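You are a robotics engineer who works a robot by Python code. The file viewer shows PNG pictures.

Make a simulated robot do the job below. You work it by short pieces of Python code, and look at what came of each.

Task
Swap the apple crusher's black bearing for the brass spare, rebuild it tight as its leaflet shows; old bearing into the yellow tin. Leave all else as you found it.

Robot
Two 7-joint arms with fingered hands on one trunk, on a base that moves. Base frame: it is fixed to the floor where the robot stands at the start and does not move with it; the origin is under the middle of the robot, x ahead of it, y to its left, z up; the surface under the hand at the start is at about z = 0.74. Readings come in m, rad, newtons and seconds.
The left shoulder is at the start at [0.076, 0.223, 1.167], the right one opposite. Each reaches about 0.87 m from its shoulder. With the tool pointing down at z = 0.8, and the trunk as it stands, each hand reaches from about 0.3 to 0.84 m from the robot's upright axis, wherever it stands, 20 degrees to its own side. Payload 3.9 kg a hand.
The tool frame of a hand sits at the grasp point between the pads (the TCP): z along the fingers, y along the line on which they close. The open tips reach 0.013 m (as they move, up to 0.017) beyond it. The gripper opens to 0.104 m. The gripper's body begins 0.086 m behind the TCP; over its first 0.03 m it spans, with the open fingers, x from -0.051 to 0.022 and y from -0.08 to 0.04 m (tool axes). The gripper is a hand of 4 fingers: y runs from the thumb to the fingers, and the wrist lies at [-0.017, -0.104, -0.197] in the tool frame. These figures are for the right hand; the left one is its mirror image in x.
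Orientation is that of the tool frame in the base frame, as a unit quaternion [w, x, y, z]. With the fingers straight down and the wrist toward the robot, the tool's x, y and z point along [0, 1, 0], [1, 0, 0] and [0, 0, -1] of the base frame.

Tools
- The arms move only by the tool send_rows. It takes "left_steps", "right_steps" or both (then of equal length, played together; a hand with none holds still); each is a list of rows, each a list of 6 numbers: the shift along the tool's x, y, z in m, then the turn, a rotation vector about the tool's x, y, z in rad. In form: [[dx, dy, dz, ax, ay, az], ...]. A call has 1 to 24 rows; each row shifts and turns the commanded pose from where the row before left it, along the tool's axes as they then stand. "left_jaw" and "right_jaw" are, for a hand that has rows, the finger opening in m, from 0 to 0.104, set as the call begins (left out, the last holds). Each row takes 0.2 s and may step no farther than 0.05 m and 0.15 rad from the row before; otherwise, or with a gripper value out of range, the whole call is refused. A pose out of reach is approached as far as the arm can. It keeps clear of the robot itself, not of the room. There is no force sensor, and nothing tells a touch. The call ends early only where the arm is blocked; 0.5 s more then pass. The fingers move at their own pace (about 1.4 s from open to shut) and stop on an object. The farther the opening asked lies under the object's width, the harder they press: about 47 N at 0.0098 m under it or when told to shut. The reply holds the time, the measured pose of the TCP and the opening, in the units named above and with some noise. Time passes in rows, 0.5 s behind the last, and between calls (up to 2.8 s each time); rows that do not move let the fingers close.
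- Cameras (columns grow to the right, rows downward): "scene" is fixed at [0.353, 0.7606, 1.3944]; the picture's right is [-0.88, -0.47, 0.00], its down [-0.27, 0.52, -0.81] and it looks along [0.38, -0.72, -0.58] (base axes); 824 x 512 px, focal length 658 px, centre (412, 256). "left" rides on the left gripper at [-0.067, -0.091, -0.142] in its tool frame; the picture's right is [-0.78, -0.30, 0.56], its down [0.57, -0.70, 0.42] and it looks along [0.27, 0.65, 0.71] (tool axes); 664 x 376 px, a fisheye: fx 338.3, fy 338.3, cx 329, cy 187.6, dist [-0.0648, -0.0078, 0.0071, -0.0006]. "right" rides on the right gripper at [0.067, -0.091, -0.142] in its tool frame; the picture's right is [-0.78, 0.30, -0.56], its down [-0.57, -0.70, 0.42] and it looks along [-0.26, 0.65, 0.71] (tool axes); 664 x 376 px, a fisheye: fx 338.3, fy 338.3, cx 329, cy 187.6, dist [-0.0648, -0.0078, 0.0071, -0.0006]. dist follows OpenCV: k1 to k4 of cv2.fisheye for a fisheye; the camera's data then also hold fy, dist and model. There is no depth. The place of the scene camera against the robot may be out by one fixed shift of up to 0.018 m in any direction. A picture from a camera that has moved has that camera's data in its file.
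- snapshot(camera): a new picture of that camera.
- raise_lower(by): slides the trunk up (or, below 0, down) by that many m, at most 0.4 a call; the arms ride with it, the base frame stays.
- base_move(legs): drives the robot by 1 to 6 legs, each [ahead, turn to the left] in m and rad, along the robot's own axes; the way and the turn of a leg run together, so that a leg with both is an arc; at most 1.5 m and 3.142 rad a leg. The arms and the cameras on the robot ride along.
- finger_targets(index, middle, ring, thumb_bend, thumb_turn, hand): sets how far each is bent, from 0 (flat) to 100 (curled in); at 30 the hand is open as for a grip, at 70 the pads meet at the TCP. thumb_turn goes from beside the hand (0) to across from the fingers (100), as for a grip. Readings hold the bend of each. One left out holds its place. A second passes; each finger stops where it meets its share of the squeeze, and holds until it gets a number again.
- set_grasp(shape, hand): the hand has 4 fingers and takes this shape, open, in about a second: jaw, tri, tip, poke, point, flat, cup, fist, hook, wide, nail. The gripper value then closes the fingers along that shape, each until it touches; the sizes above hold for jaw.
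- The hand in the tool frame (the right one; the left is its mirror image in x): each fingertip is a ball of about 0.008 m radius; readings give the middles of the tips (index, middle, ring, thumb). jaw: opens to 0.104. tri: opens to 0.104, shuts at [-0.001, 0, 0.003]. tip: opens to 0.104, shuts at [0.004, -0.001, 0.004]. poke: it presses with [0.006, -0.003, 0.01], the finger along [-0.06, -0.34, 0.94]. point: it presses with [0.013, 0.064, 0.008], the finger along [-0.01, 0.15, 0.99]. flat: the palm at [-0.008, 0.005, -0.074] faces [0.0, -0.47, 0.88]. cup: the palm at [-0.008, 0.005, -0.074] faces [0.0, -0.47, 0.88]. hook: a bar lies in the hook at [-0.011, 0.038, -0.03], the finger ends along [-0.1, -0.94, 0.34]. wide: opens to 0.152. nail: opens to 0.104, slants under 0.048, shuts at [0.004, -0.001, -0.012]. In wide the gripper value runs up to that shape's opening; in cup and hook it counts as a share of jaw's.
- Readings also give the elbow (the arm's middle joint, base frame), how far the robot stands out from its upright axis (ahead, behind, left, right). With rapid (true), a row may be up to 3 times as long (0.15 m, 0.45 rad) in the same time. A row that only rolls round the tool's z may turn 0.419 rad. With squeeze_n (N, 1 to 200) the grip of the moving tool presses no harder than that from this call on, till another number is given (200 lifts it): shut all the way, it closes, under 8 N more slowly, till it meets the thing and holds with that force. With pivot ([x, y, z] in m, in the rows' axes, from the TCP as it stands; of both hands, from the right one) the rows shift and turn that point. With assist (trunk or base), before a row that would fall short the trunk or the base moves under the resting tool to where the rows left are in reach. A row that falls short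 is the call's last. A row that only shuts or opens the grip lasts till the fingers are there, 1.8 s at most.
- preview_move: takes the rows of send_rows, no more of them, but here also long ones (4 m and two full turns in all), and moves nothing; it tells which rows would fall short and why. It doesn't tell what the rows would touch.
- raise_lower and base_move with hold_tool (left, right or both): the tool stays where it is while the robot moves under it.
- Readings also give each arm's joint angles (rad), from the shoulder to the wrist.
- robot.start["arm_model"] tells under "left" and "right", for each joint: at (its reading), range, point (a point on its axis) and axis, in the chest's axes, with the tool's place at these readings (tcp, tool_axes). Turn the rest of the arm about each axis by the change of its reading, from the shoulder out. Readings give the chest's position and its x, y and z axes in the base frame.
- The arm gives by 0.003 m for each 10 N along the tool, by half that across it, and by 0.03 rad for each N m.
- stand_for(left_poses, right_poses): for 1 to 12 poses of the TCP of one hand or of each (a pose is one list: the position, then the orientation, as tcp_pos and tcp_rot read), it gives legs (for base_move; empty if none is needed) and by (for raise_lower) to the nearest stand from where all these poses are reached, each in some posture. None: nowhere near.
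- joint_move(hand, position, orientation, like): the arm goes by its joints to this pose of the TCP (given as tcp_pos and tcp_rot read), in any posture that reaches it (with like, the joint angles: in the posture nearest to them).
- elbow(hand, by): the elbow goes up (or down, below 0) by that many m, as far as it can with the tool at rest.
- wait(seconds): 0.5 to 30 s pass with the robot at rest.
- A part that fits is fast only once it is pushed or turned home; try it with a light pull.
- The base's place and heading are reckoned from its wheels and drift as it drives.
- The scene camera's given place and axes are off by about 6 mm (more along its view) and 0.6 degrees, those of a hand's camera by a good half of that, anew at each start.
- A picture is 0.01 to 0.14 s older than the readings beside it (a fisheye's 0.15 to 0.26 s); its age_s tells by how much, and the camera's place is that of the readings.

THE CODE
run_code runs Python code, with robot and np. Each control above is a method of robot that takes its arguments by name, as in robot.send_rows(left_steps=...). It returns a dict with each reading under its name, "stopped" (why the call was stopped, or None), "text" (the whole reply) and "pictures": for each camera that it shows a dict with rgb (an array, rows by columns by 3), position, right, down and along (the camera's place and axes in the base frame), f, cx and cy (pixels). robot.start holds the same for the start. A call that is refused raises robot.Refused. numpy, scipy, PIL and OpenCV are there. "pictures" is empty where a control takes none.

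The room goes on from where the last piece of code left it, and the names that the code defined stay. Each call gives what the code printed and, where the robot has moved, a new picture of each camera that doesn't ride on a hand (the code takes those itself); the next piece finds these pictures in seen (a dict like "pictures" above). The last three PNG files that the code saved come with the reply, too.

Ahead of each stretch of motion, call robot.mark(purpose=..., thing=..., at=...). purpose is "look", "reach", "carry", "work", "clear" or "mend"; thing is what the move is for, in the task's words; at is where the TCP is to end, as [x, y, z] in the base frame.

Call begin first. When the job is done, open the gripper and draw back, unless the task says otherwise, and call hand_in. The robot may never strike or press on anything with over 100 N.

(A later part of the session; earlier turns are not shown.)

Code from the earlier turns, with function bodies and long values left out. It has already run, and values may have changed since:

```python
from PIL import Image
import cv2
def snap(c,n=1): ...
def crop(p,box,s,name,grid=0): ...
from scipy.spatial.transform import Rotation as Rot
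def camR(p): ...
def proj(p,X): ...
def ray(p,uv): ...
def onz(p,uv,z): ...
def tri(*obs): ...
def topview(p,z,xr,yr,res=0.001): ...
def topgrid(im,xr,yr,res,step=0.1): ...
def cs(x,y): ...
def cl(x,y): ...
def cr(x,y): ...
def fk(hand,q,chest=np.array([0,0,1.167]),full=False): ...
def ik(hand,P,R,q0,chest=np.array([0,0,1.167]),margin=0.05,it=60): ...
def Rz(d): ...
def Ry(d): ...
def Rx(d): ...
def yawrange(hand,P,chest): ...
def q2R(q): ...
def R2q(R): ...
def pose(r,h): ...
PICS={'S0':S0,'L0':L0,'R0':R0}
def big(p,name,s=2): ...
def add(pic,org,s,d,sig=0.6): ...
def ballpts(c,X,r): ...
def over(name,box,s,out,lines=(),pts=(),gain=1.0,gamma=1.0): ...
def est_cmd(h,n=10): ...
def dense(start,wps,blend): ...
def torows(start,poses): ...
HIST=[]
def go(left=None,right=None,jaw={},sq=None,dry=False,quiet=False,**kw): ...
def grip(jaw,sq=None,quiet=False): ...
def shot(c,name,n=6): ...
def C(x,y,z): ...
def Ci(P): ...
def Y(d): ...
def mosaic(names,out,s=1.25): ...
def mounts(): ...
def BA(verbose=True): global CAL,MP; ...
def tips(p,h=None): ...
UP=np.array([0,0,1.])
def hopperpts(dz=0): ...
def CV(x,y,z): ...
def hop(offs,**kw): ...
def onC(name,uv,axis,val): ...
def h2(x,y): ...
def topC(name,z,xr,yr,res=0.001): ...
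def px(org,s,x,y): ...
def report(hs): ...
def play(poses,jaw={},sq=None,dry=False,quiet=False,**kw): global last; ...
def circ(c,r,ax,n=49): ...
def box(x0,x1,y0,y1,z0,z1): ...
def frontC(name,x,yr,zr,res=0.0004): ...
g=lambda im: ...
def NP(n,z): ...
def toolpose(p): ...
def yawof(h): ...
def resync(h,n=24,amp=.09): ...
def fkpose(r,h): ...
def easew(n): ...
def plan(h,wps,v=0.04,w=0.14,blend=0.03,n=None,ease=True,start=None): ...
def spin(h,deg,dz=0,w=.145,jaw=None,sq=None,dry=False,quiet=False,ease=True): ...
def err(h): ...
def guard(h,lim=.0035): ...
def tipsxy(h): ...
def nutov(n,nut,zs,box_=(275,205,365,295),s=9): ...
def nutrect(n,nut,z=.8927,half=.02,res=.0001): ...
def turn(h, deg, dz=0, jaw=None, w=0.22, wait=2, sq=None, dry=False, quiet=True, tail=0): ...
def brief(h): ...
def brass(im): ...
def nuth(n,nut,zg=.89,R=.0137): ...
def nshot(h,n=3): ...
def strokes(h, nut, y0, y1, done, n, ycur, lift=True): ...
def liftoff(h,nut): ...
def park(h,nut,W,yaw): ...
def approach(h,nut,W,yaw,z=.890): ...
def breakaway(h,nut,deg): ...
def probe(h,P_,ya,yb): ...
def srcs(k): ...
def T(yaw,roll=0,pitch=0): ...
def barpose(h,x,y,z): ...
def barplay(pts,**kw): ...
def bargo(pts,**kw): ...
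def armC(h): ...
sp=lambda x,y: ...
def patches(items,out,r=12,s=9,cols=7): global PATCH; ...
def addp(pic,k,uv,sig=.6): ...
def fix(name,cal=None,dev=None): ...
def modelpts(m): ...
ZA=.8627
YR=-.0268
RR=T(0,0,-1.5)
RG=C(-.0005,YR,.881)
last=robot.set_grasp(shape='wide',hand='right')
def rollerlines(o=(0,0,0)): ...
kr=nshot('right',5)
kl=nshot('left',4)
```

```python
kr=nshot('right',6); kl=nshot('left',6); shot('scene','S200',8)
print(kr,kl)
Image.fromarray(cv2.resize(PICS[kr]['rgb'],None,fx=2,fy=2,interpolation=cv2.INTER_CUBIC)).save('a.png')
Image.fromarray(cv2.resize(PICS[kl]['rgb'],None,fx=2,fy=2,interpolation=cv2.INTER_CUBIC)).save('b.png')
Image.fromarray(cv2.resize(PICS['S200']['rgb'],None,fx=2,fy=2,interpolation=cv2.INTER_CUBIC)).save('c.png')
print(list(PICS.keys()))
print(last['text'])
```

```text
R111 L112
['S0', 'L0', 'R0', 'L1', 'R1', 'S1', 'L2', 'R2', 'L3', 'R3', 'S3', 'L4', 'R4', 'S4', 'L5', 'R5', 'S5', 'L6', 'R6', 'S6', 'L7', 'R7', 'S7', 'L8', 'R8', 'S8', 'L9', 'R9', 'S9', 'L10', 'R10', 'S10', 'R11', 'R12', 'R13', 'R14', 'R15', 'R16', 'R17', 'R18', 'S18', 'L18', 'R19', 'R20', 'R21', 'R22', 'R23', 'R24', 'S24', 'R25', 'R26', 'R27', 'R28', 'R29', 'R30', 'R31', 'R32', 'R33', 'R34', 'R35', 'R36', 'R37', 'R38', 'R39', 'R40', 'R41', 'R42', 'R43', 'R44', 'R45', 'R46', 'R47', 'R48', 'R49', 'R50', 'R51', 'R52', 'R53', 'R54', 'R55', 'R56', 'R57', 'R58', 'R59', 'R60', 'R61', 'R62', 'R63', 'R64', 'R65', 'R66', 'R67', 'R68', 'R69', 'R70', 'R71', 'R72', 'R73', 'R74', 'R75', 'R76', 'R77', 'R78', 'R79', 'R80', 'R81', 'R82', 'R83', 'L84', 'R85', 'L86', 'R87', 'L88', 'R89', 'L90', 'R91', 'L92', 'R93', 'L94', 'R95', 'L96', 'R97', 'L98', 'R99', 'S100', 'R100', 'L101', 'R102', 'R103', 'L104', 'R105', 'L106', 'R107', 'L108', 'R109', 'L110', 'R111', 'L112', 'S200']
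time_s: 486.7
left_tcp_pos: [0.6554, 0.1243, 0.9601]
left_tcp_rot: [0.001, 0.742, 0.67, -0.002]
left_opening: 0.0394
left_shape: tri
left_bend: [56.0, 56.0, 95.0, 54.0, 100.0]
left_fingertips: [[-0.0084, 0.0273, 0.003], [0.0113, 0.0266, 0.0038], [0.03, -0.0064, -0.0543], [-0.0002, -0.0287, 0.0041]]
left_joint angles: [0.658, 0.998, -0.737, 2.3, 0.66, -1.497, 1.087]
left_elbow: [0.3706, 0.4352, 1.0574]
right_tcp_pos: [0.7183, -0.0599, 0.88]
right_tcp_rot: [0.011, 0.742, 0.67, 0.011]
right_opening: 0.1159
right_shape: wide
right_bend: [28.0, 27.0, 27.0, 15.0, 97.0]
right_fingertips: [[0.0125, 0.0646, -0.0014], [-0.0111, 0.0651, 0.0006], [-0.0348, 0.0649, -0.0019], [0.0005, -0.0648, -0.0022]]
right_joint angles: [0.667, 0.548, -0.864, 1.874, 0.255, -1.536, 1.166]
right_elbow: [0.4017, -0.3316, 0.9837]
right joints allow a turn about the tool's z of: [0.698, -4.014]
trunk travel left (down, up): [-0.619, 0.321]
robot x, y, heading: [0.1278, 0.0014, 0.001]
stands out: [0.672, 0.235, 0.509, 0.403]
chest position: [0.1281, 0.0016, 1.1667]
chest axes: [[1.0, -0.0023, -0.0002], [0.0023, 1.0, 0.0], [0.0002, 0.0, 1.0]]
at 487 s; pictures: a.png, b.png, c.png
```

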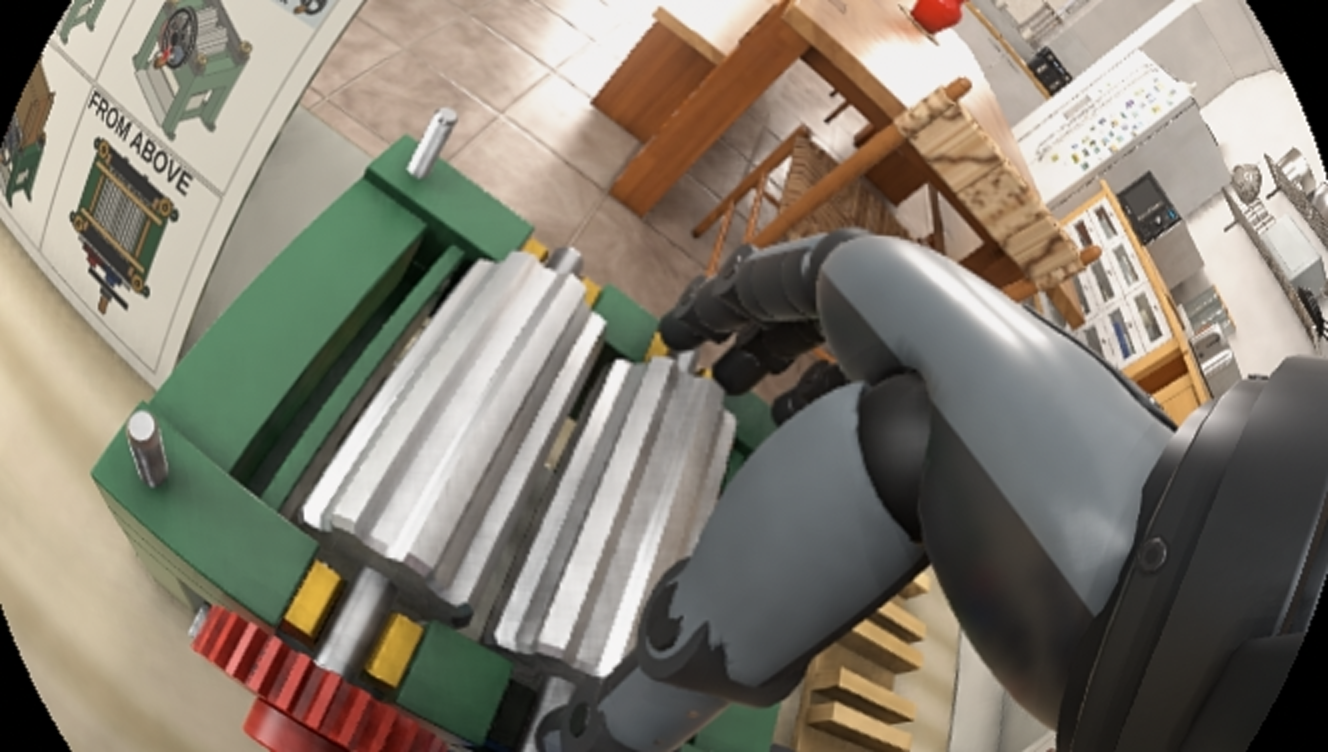

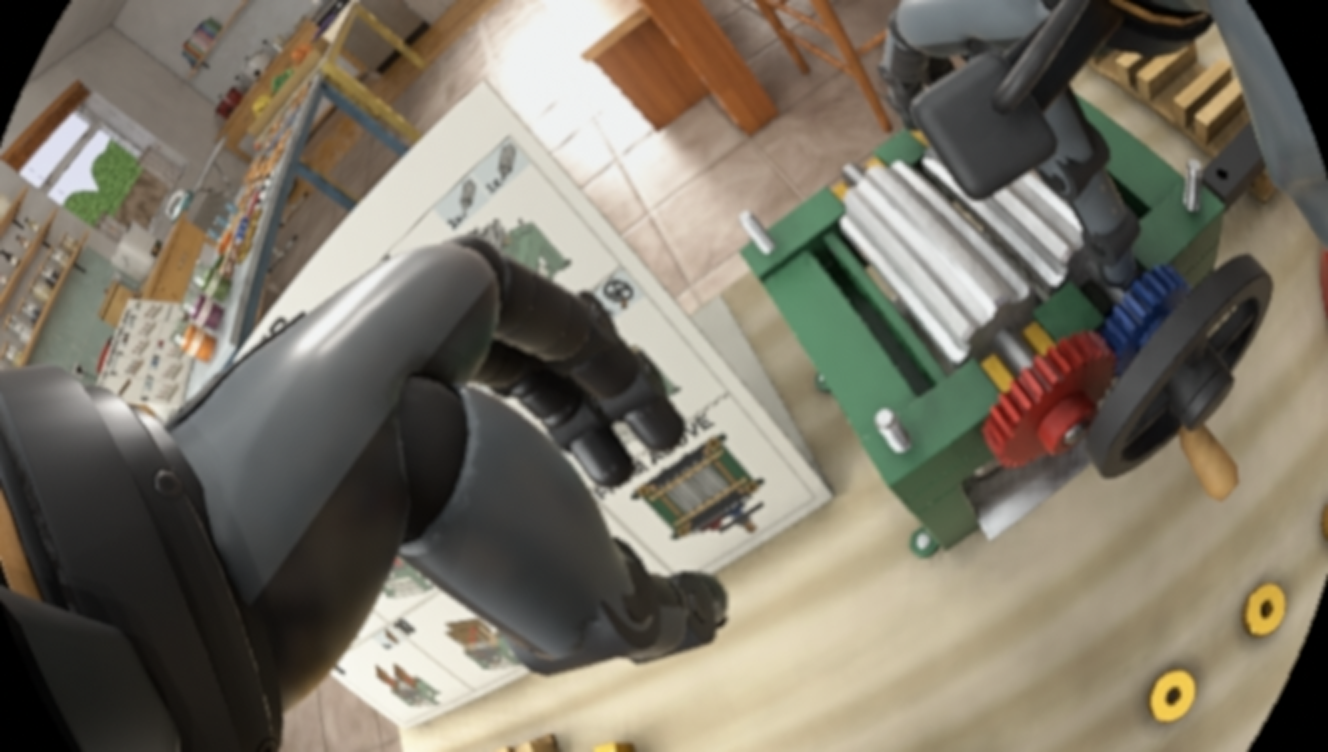

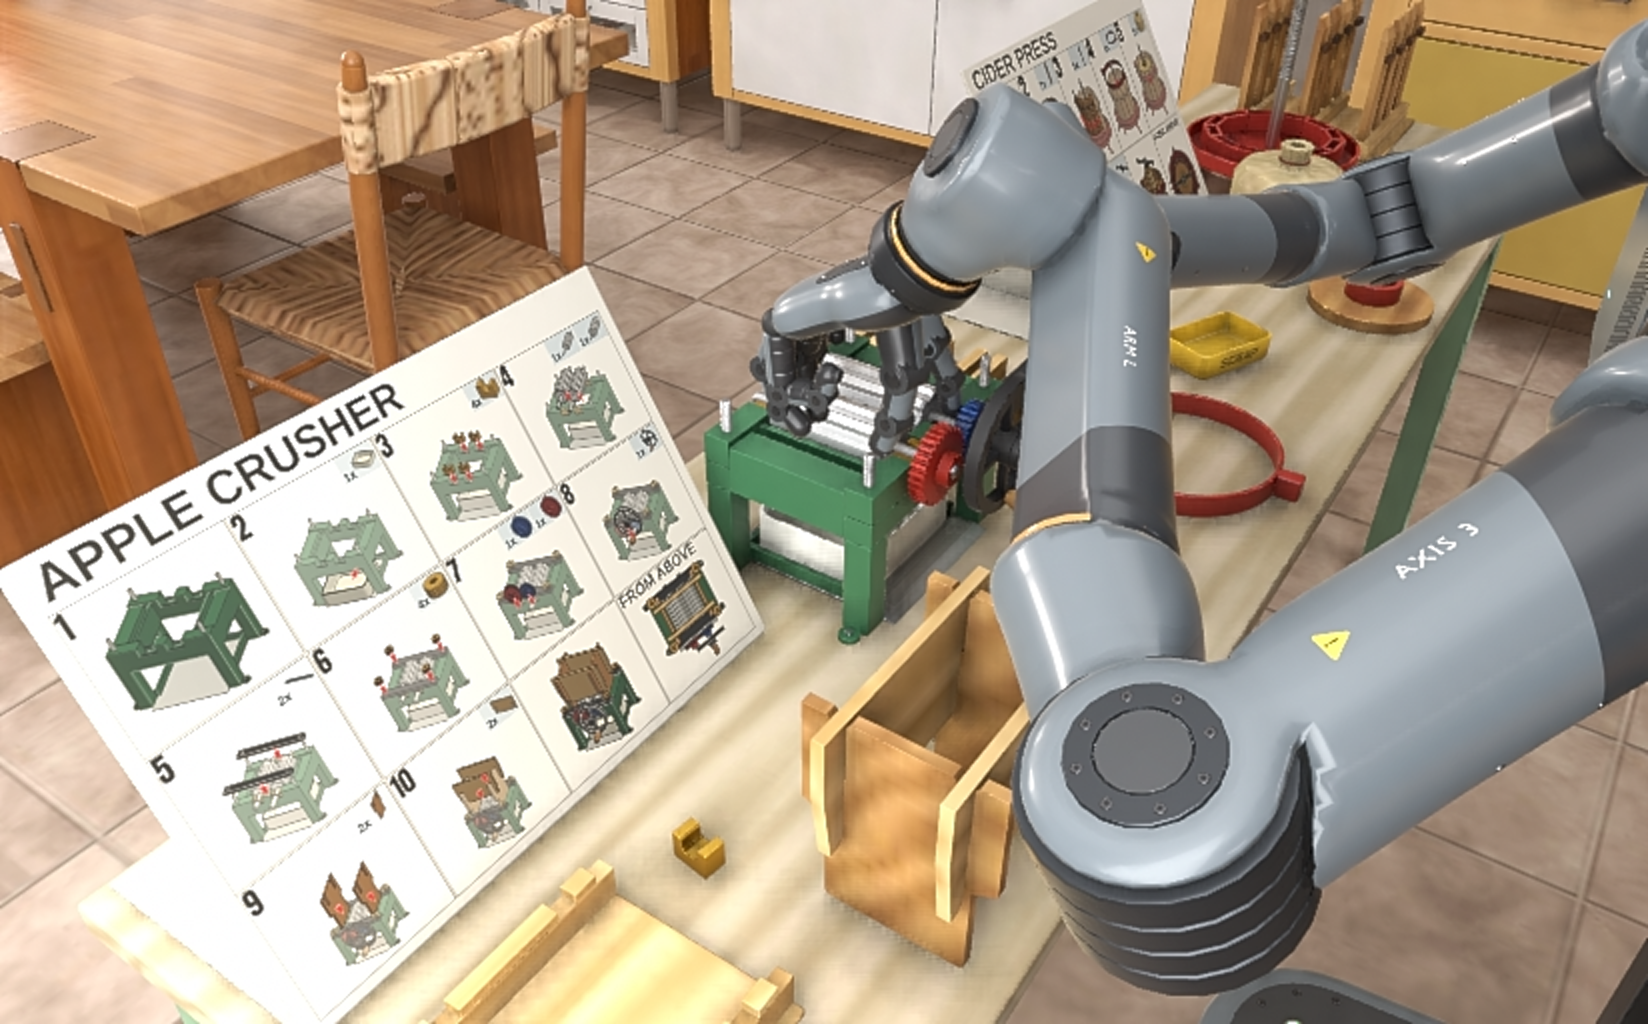

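```python
for cmd,rd in HIST[-14:]:
    h='right'
    F=fkpose(rd,h); P_,R_=pose(rd,h)
    print(rd['time_s'],Ci(cmd[h][0]).round(4),'err',((P_-cmd[h][0])*1000).round(1),'fk',((F[0]-cmd[h][0])*1000).round(1),'deg',np.degrees(Rot.from_matrix(F[1]@cmd[h][1].T).as_rotvec()).round(2),rd[h+'_shape'],rd[h+'_opening'],rd[h+'_bend'],np.array(rd[h+'_fingertips']).round(4).tolist(),rd['chest position'][2])
ims=[]
for k in ['R102','R103','R105','R107','R109','R111']:
    print(k,PICS[k]['read']['time_s'])
    ims.append(cv2.resize(PICS[k]['rgb'][100:376,80:400],None,fx=2,fy=2,interpolation=cv2.INTER_CUBIC))
Image.fromarray(np.vstack([np.hstack(ims[:3]),np.hstack(ims[3:])])).save('a.png')
ims=[]
for k in ['L101','L104','L106','L108','L110','L112']:
    print(k,PICS[k]['read']['time_s'])
    ims.append(cv2.resize(PICS[k]['rgb'][50:270,420:650],None,fx=3,fy=3,interpolation=cv2.INTER_CUBIC))
Image.fromarray(np.vstack([np.hstack(ims[:3]),np.hstack(ims[3:])])).save('b.png')
```

```text
462.9 [-0.0646 -0.0779  0.915 ] err [ 2.   1.6 -0.5] fk [1.7 0.  0.1] deg [-0.25  0.15  0.  ] tri 0.0396 [56.0, 56.0, 95.0, 54.0, 100.0] [[0.0085, 0.0258, 0.0031], [-0.0105, 0.0269, 0.0041], [-0.0306, -0.0073, -0.0547], [0.0003, -0.0283, 0.0018]] 1.167
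464.2 [-0.0646 -0.0779  0.8795] err [0.8 0.3 0.3] fk [0.1 1.3 1.5] deg [-0.15  0.05  0.31] tri 0.0396 [56.0, 56.0, 95.0, 54.0, 100.0] [[0.0085, 0.0258, 0.0031], [-0.0105, 0.0269, 0.0041], [-0.0306, -0.0073, -0.0547], [0.0003, -0.0283, 0.0018]] 1.1669
465.5 [-0.0646 -0.0779  0.8795] err [ 0.6  0.4 -0.1] fk [0.3 0.3 1.2] deg [-0.24 -0.06  0.17] tri 0.0177 [63.0, 63.0, 99.0, 62.0, 100.0] [[0.0087, 0.0183, 0.0028], [-0.0113, 0.0184, 0.0025], [-0.0304, -0.0072, -0.0596], [-0.0012, -0.0166, 0.0014]] 1.167
467.8 [-0.0646 -0.0779  0.912 ] err [1.1 0.1 0.3] fk [0.1 0.4 0.9] deg [-0.13  0.15  0.19] tri 0.0189 [63.0, 63.0, 100.0, 62.0, 100.0] [[0.0074, 0.0169, 0.0024], [-0.011, 0.017, 0.004], [-0.0295, -0.0042, -0.0648], [-0.0004, -0.0166, 0.002]] 1.167
470.9 [-0.0254 -0.3429  0.83  ] err [-2.3 -0.1  1.5] fk [-2.   1.1  3.2] deg [-0.16  0.15  0.08] tri 0.0189 [63.0, 63.0, 100.0, 62.0, 100.0] [[0.0074, 0.0169, 0.0024], [-0.0109, 0.0171, 0.002], [-0.0295, -0.0042, -0.0648], [-0.0004, -0.0166, 0.002]] 1.1675
472.3 [-0.0254 -0.3429  0.79  ] err [ 0.3 -0.8 -0.3] fk [-0.2 -1.1  0.5] deg [-0.19  0.15  0.15] tri 0.0189 [64.0, 63.0, 100.0, 62.0, 100.0] [[0.0074, 0.0169, 0.0024], [-0.0109, 0.0171, 0.002], [-0.0295, -0.0042, -0.0648], [-0.0003, -0.0181, 0.002]] 1.1676
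473.7 [-0.0254 -0.3429  0.79  ] err [ 0.4 -1.  -0.6] fk [ 0.6 -0.6  1. ] deg [-0.18  0.08  0.13] tri 0.038 [56.0, 56.0, 96.0, 55.0, 100.0] [[0.0085, 0.0266, 0.0045], [-0.0106, 0.0249, 0.0054], [-0.0306, -0.0075, -0.0558], [-0.0012, -0.0279, 0.0033]] 1.1675
476.9 [-0.0005 -0.0268  0.936 ] err [-0.5 -1.6 -0.1] fk [-0.9 -0.5 -0.5] deg [0.11 0.19 0.01] tri 0.0382 [55.0, 56.0, 95.0, 55.0, 100.0] [[0.0085, 0.0266, 0.0045], [-0.0106, 0.0249, 0.0054], [-0.0297, -0.0074, -0.0537], [-0.0012, -0.0279, 0.0033]] 1.1666
480.0 [-0.0005 -0.0268  0.881 ] err [ 0.9 -0.4 -1.2] fk [ 0.4 -0.9 -2.5] deg [-0.24 -0.   -0.05] wide 0.1131 [29.0, 27.0, 27.0, 21.0, 97.0] [[0.0137, 0.0628, -0.0003], [-0.0104, 0.0655, 0.0], [-0.0347, 0.064, -0.0026], [0.0006, -0.064, -0.0018]] 1.1666
481.3 [-0.0005 -0.0268  0.881 ] err [-1.3  0.5 -0.6] fk [-0.   0.3  0.2] deg [-0.11  0.09 -0.31] wide 0.0927 [33.0, 33.0, 39.0, 30.0, 99.0] [[0.0118, 0.0569, 0.0034], [-0.011, 0.0568, 0.0043], [-0.0334, 0.0479, 0.0002], [-0.0023, -0.0557, 0.0018]] 1.1669
482.8 [-0.0005 -0.0268  0.889 ] err [-2.   2.1 -4.6] fk [-1.2 -0.2 -4.9] deg [-0.37 -0.16 -0.15] wide 0.0987 [33.0, 33.0, 40.0, 30.0, 99.0] [[0.0123, 0.0557, 0.0036], [-0.0111, 0.056, 0.0031], [-0.0333, 0.0456, -0.0001], [-0.0009, -0.0555, 0.0031]] 1.1666
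483.9 [-0.0005 -0.0268  0.895 ] err [-1.1  0.7 -4.2] fk [-1.9  0.  -4.1] deg [-0.33  0.09  0.03] wide 0.0977 [34.0, 34.0, 40.0, 30.0, 98.0] [[0.0117, 0.0554, 0.0045], [-0.0111, 0.0549, 0.004], [-0.0333, 0.0456, -0.0001], [0.0005, -0.0542, 0.0035]] 1.1666
485.2 [-0.0005 -0.0268  0.883 ] err [-0.4  0.4  4.7] fk [-0.3  1.4  4.6] deg [0.49 0.99 0.07] wide 0.0978 [34.0, 34.0, 40.0, 30.0, 99.0] [[0.0125, 0.0534, 0.0041], [-0.0107, 0.0553, 0.0039], [-0.0333, 0.0456, -0.0001], [-0.0009, -0.0561, 0.0017]] 1.1663
486.7 [-0.0005 -0.0268  0.883 ] err [-2.   0.7 -3. ] fk [-0.9  0.1 -1.7] deg [ 0.04 -0.27 -0.01] wide 0.1159 [28.0, 27.0, 27.0, 15.0, 97.0] [[0.0125, 0.0646, -0.0014], [-0.0111, 0.0651, 0.0006], [-0.0348, 0.0649, -0.0019], [0.0005, -0.0648, -0.0022]] 1.1667
R102 480.0
R103 481.3
R105 482.8
R107 483.9
R109 486.7
R111 486.7
L101 477.8
L104 481.3
L106 482.8
L108 483.9
L110 486.7
L112 486.7
at 487 s; pictures: a.png
```

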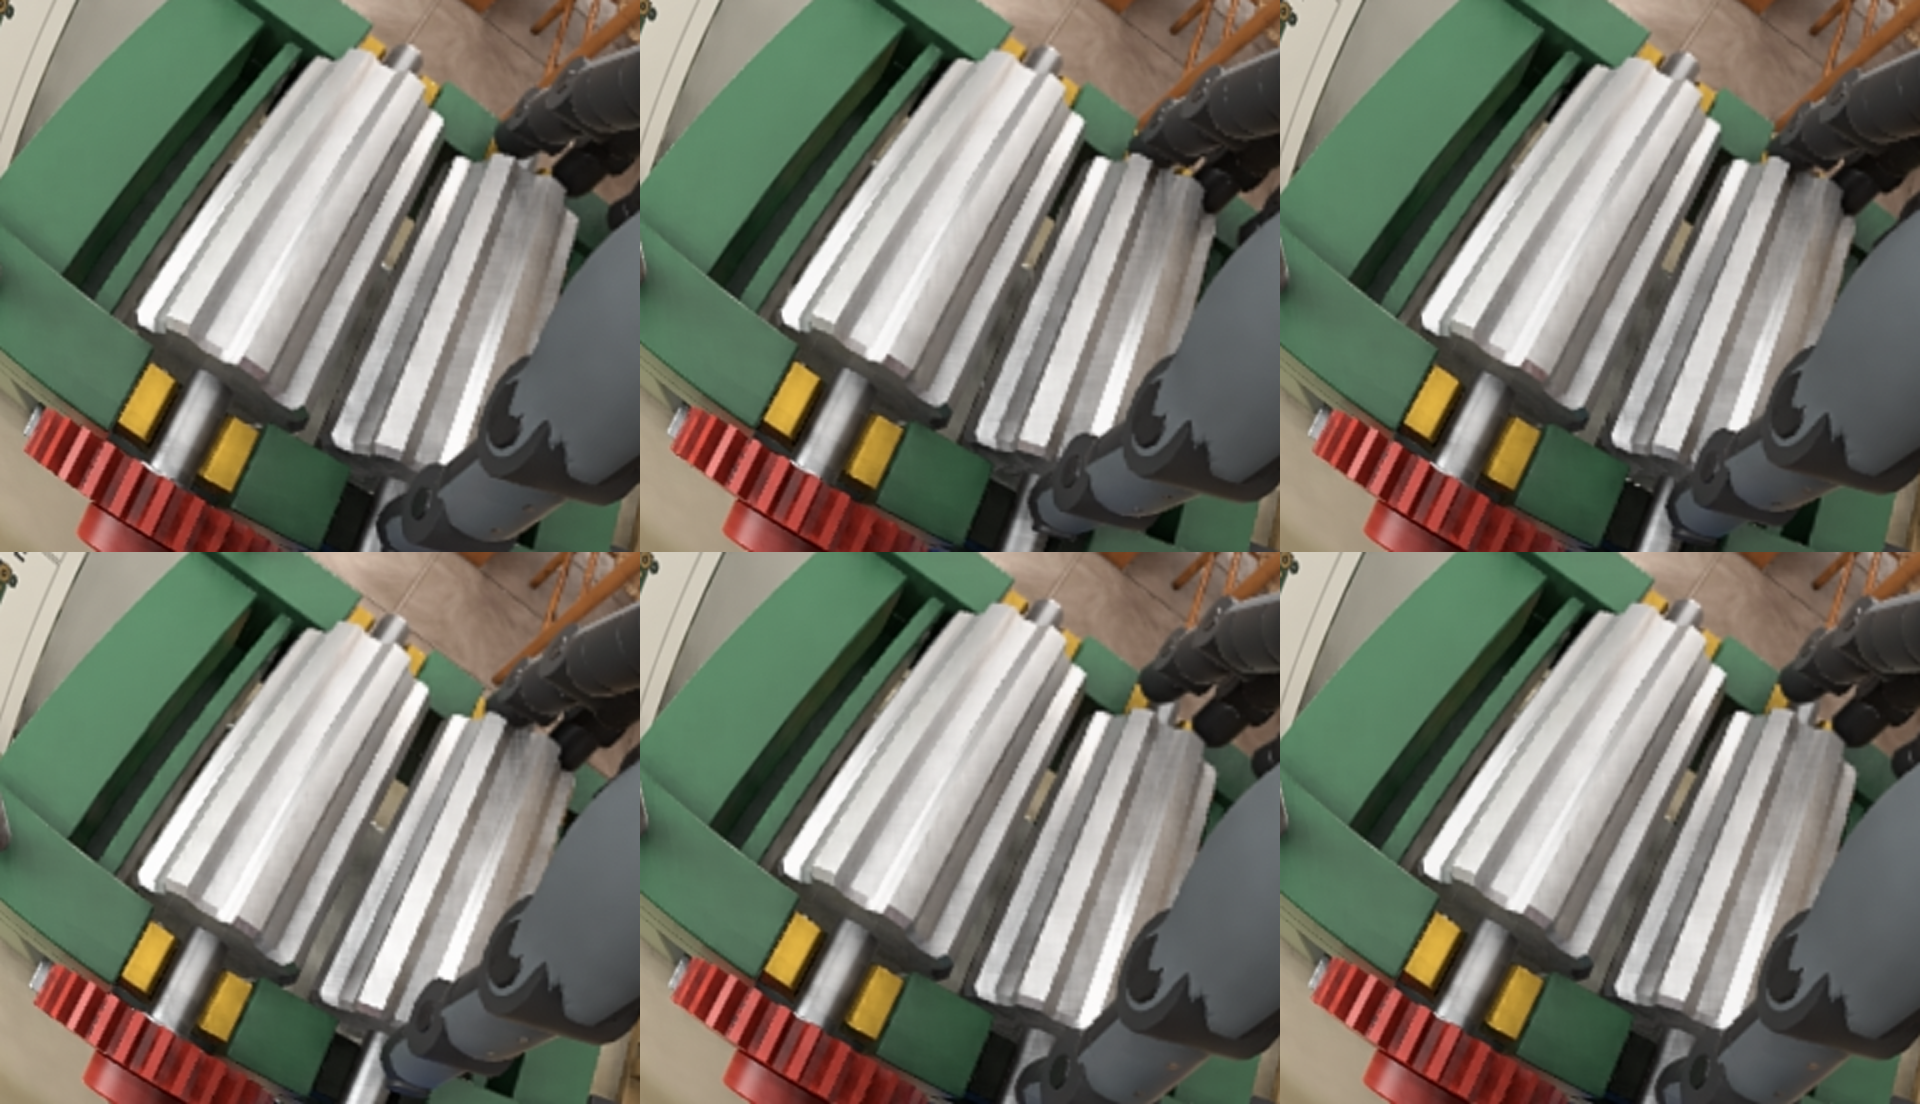

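```python
# which pictures see the handle
H0=C(-.14,YR,.812)
for k in PICS:
    try:
        c=fix(k); uv=proj(c,np.array([H0]))[0]; hgt,wid=c['rgb'].shape[:2]
        d=H0-np.array(c['position'])
        if 20<uv[0]<wid-20 and 10<uv[1]<hgt-10 and d@np.array(c['along'])>0: print(k,uv.round(0),Ci(np.array(c['position'])).round(3),round(np.linalg.norm(d),3),end=' | ')
    except Exception as e: print(k,'err',e)
```

```text
S0 [514. 255.] [-0.467  0.748  1.401] 1.027 | L0 [531. 113.] [-0.351  0.095  1.134] 0.404 | R0 [137. 185.] [-0.309 -0.138  1.22 ] 0.456 | L1 [602. 193.] [-0.224  0.109  1.134] 0.359 | R1 [ 84. 262.] [-0.18  -0.125  1.22 ] 0.421 | S1 [514. 255.] [-0.467  0.748  1.401] 1.027 | L2 [521. 178.] [-0.193  0.157  1.187] 0.421 | R2 [116. 245.] [-0.157 -0.137  1.198] 0.402 | L3 [488. 180.] [-0.085  0.159  1.172] 0.409 | R3 [138. 215.] [-0.082 -0.154  1.169] 0.383 | S3 [514. 255.] [-0.467  0.748  1.401] 1.027 | L4 [481. 156.] [-0.083  0.159  1.116] 0.361 | R4 [140. 192.] [-0.079 -0.155  1.115] 0.335 | S4 [514. 255.] [-0.467  0.748  1.401] 1.027 | L5 [483. 163.] [-0.083  0.157  1.131] 0.373 | R5 [139. 198.] [-0.077 -0.155  1.128] 0.347 | S5 [514. 255.] [-0.467  0.748  1.401] 1.027 | L6 [439. 181.] [-0.134  0.218  1.206] 0.464 | R6 [143. 289.] [-0.129 -0.093  1.201] 0.395 | S6 [514. 255.] [-0.467  0.748  1.401] 1.027 | L7 [238. 117.] [-0.312  0.405  1.039] 0.517 | S7 [514. 255.] [-0.467  0.748  1.401] 1.027 | L8 [230. 110.] [-0.312  0.404  1.02 ] 0.508 | S8 [514. 255.] [-0.467  0.748  1.401] 1.027 | L9 [231. 109.] [-0.312  0.404  1.02 ] 0.508 | S9 [514. 255.] [-0.467  0.748  1.401] 1.027 | L10 [255. 129.] [-0.313  0.402  1.075] 0.532 | S10 [514. 255.] [-0.467  0.748  1.401] 1.027 | R14 [164. 364.] [-0.133  0.001  1.032] 0.222 | R15 [182. 159.] [-0.129 -0.169  1.032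] 0.262 | R16 [354. 277.] [ 0.033 -0.125  1.035] 0.299 | R17 [354. 283.] [ 0.026 -0.125  1.034] 0.294 | R18 [347. 250.] [-0.027 -0.194  1.03 ] 0.297 | S18 [514. 255.] [-0.467  0.748  1.401] 1.027 | L18 [255. 130.] [-0.313  0.401  1.076] 0.531 | R19 [318. 265.] [-0.047 -0.205  1.087] 0.341 | R20 [146. 335.] [-0.154 -0.017  1.066] 0.255 | R21 [146. 335.] [-0.154 -0.017  1.066] 0.255 | R22 [147. 333.] [-0.154 -0.018  1.033] 0.221 | R23 [140. 314.] [-0.162 -0.029  1.032] 0.221 | R24 [145. 206.] [-0.169 -0.118  1.032] 0.24 | S24 [514. 255.] [-0.467  0.748  1.401] 1.027 | R25 [156. 215.] [-0.174 -0.115  1.039] 0.246 | R26 [291. 186.] [-0.055 -0.198  1.039] 0.297 | R27 [362. 293.] [ 0.045 -0.111  1.04 ] 0.306 | R30 [359. 293.] [ 0.045 -0.111  1.044] 0.309 | R32 [362. 292.] [ 0.047 -0.11   1.039] 0.306 | R34 [359. 292.] [ 0.046 -0.11   1.041] 0.306 | R36 [362. 309.] [ 0.047 -0.089  1.04 ] 0.301 | R37 [362. 310.] [ 0.048 -0.09   1.042] 0.303 | R39 [362. 310.] [ 0.049 -0.09   1.041] 0.303 | R40 [353. 312.] [ 0.049 -0.091  1.056] 0.315 | R41 [500. 188.] [-0.293 -0.204  0.896] 0.249 | R42 [500. 188.] [-0.293 -0.205  0.896] 0.249 | R43 [501. 187.] [-0.293 -0.205  0.895] 0.249 | R47 [225.  70.] [ 0.059 -0.199  1.037] 0.346 | R48 [242.  74.] [ 0.069 -0.198  1.038] 0.352 | R49 [241.  73.] [ 0.068 -0.199  1.037] 0.351 | R50 [241.  73.] [ 0.068 -0.198  1.038] 0.352 | R51 [241.  73.] [ 0.069 -0.199  1.038] 0.352 | R52 [238.  75.] [ 0.068 -0.199  1.04 ] 0.353 | R53 [239.  75.] [ 0.067 -0.199  1.04 ] 0.353 | R54 [234.  84.] [ 0.067 -0.199  1.054] 0.362 | R55 [505. 274.] [-0.295 -0.13   0.896] 0.204 | R56 [506. 274.] [-0.295 -0.13   0.895] 0.204 | R58 [296. 152.] [0.047 0.101 1.038] 0.32 | R59 [297. 151.] [0.047 0.1   1.039] 0.32 | R60 [296. 151.] [0.046 0.1   1.04 ] 0.32 | R61 [296. 150.] [0.047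 0.1   1.039] 0.32 | R62 [297. 150.] [0.047 0.102 1.039] 0.321 | R63 [294. 154.] [0.047 0.101 1.041] 0.322 | R64 [290. 161.] [0.047 0.101 1.056] 0.333 | L94 [543. 301.] [-0.156  0.025  1.037] 0.232 | R95 [173. 348.] [-0.154 -0.033  1.031] 0.22 | L96 [536. 310.] [-0.156  0.025  1.069] 0.263 | R97 [173. 352.] [-0.153 -0.033  1.064] 0.253 | S100 [514. 255.] [-0.467  0.748  1.401] 1.027 | L101 [601. 233.] [-0.175  0.081  1.107] 0.316 | L104 [601. 232.] [-0.176  0.08   1.107] 0.316 | L106 [601. 232.] [-0.175  0.081  1.107] 0.316 | L108 [601. 232.] [-0.176  0.081  1.106] 0.316 | L110 [600. 233.] [-0.176  0.08   1.107] 0.316 | L112 [600. 233.] [-0.176  0.08   1.107] 0.316 | S200 [514. 255.] [-0.467  0.748  1.401] 1.027 |
at 487 s; pictures: none, as the robot has not moved
```

```python
def wheellines(hy=YR,hz=.812,r=.008):
    return [circ((x,YR,ZA),rr,0) for x,rr in((-.108,.055),(-.118,.055),(-.130,.015))]+[circ((x,hy,hz),r,0) for x in(-.118,-.155)]
def around(k,Pc,hw,hh,s,lines=(),pts=(),gamma=.7):
    c=fix(k); uv=proj(c,np.array([Pc]))[0]; H_,W_=c['rgb'].shape[:2]
    x0=int(np.clip(uv[0]-hw,0,W_-2*hw)); y0=int(np.clip(uv[1]-hh,0,H_-2*hh))
    im=over(k,(x0,y0,x0+2*hw,y0+2*hh),s,None,lines,pts,gamma=gamma)
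    cv2.putText(im,'%s %d,%d x%g'%(k,x0,y0,s),(5,18),cv2.FONT_HERSHEY_SIMPLEX,.55,(255,0,0),2); return im
ks=['R41','R55','L112','R23','R95','L94']
ims=[around(k,C(-.125,YR,.85),100,100,3,gamma=.6) for k in ks]
Image.fromarray(np.vstack([np.hstack(ims[:3]),np.hstack(ims[3:])])).save('a.png')
```

```text
at 487 s; pictures: a.png
```

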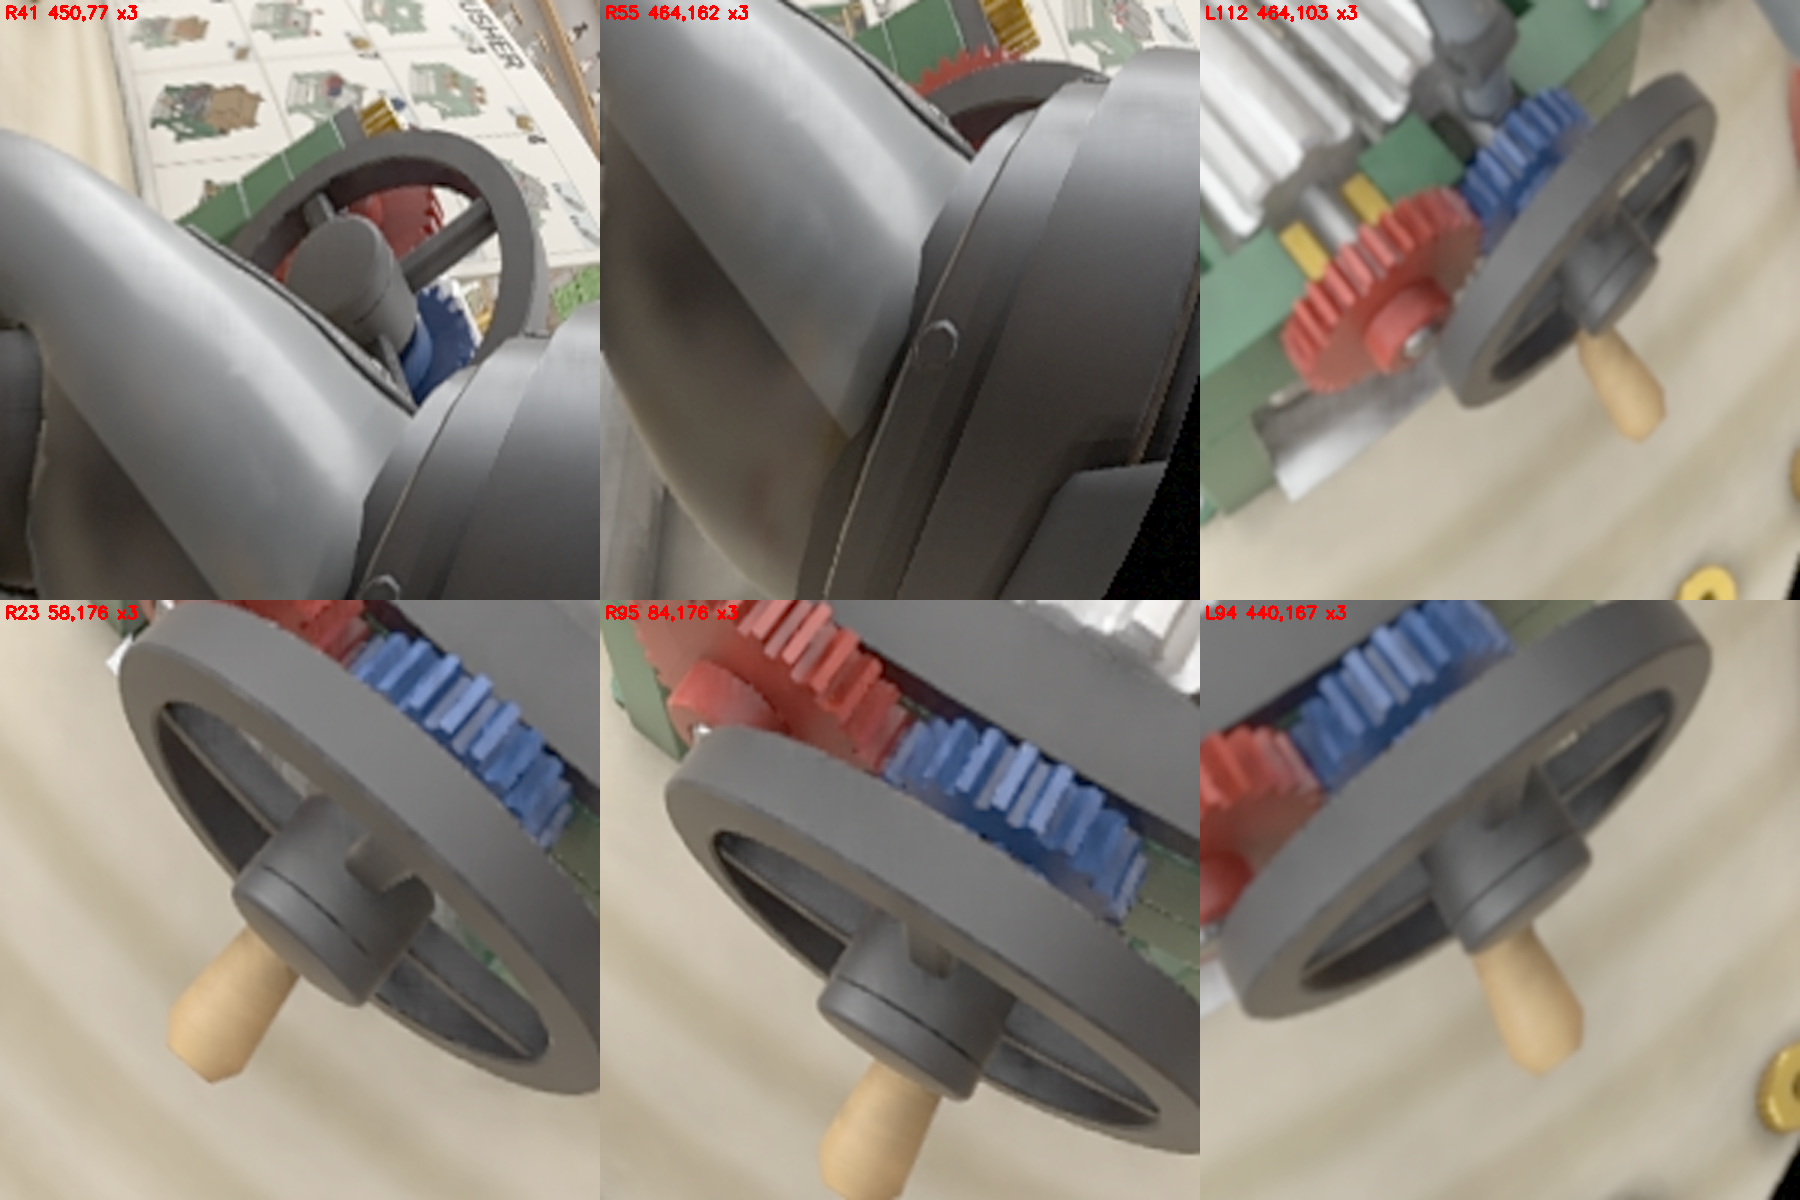

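```python
ks=['L112','R23','R95','L94']
ims=[around(k,C(-.128,YR,.835),60,60,7,lines=wheellines(),gamma=.8) for k in ks]
Image.fromarray(np.vstack([np.hstack(ims[:2]),np.hstack(ims[2:])])).save('a.png')
```

```text
at 487 s; pictures: a.png
```

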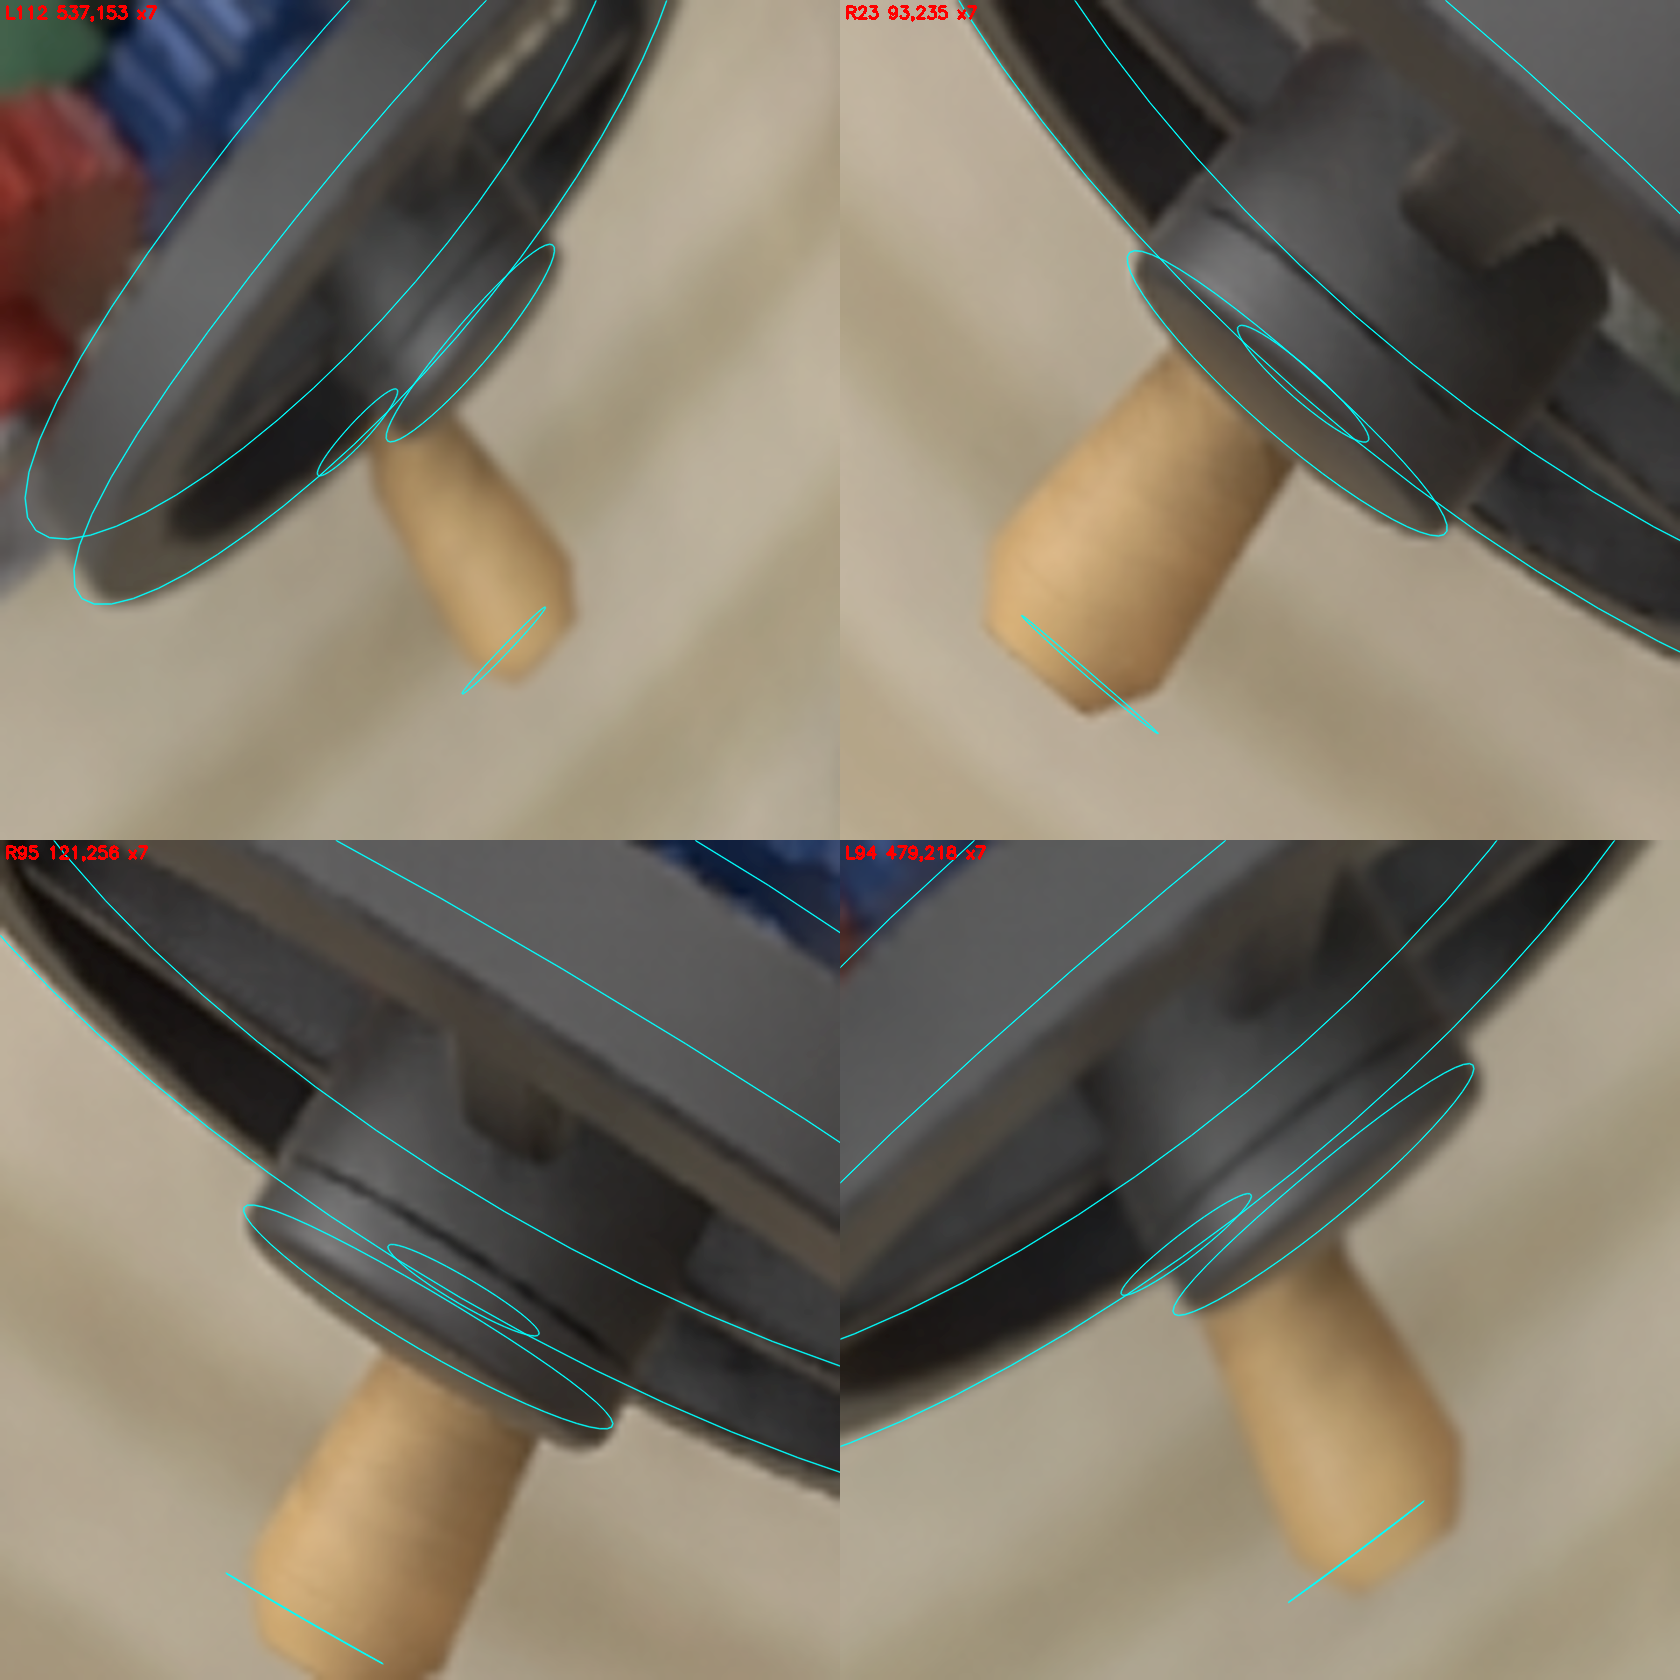

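```python
X,e=tri((fix('L94'),(554.9,311.1)),(fix('R95'),(169.8,366.1))); print(Ci(X),e)
X2,e=tri((fix('L94'),(554.9,311.1)),(fix('R95'),(169.8,366.1)),(fix('L112'),(610.8,239.8))); print(Ci(X2),e)
for z in(.812,.816,.82): print(z,onC('L112',(610.8,239.8),2,z).round(4),onC('R23',(126.4,322.2),2,z).round(4),onC('L94',(554.9,311.1),2,z).round(4),onC('R95',(169.8,366.1),2,z).round(4),onC('L94',(559.9,320.4),2,z).round(4))
z=Ci(X)[2]
print('width',np.linalg.norm(onC('L94',(479+620/7,218+595/7),2,z)-onC('L94',(479+450/7,218+715/7),2,z)),np.linalg.norm(onC('R23',(93+152/7,235+540/7),2,z)-onC('R23',(93+322/7,235+688/7),2,z)))
# other views for the height
ks=['L0','R0','L2','R2','L4','R4','R15','R24','L7','S10','L18','S0']
ims=[around(k,C(-.135,YR,.83),32,32,7,lines=[circ(Ci(X),.009,0),circ((-.118,YR,ZA),.055,0)],gamma=.8) for k in ks]
Image.fromarray(np.vstack([np.hstack(ims[:4]),np.hstack(ims[4:8]),np.hstack(ims[8:])])).save('a.png')
```

```text
[-0.1519 -0.03    0.8162] [[0.4, 0.6], [0.3, -0.7]]
[-0.1523 -0.0301  0.8163] [[0.7, 1.0], [0.2, -0.2], [-0.5, -0.5]]
0.812 [-0.1527 -0.0319  0.812 ] [-0.151  -0.0228  0.812 ] [-0.1513 -0.0311  0.812 ] [-0.1525 -0.03    0.812 ] [-0.1592 -0.0311  0.812 ]
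0.816 [-0.153  -0.0304  0.816 ] [-0.1512 -0.0229  0.816 ] [-0.1514 -0.03    0.816 ] [-0.1525 -0.03    0.816 ] [-0.1592 -0.0301  0.816 ]
0.82 [-0.1533 -0.0289  0.82  ] [-0.1514 -0.023   0.82  ] [-0.1515 -0.029   0.82  ] [-0.1525 -0.0301  0.82  ] [-0.1591 -0.0291  0.82  ]
width 0.020262659629578836 0.01976127068199919
at 487 s; pictures: a.png
```

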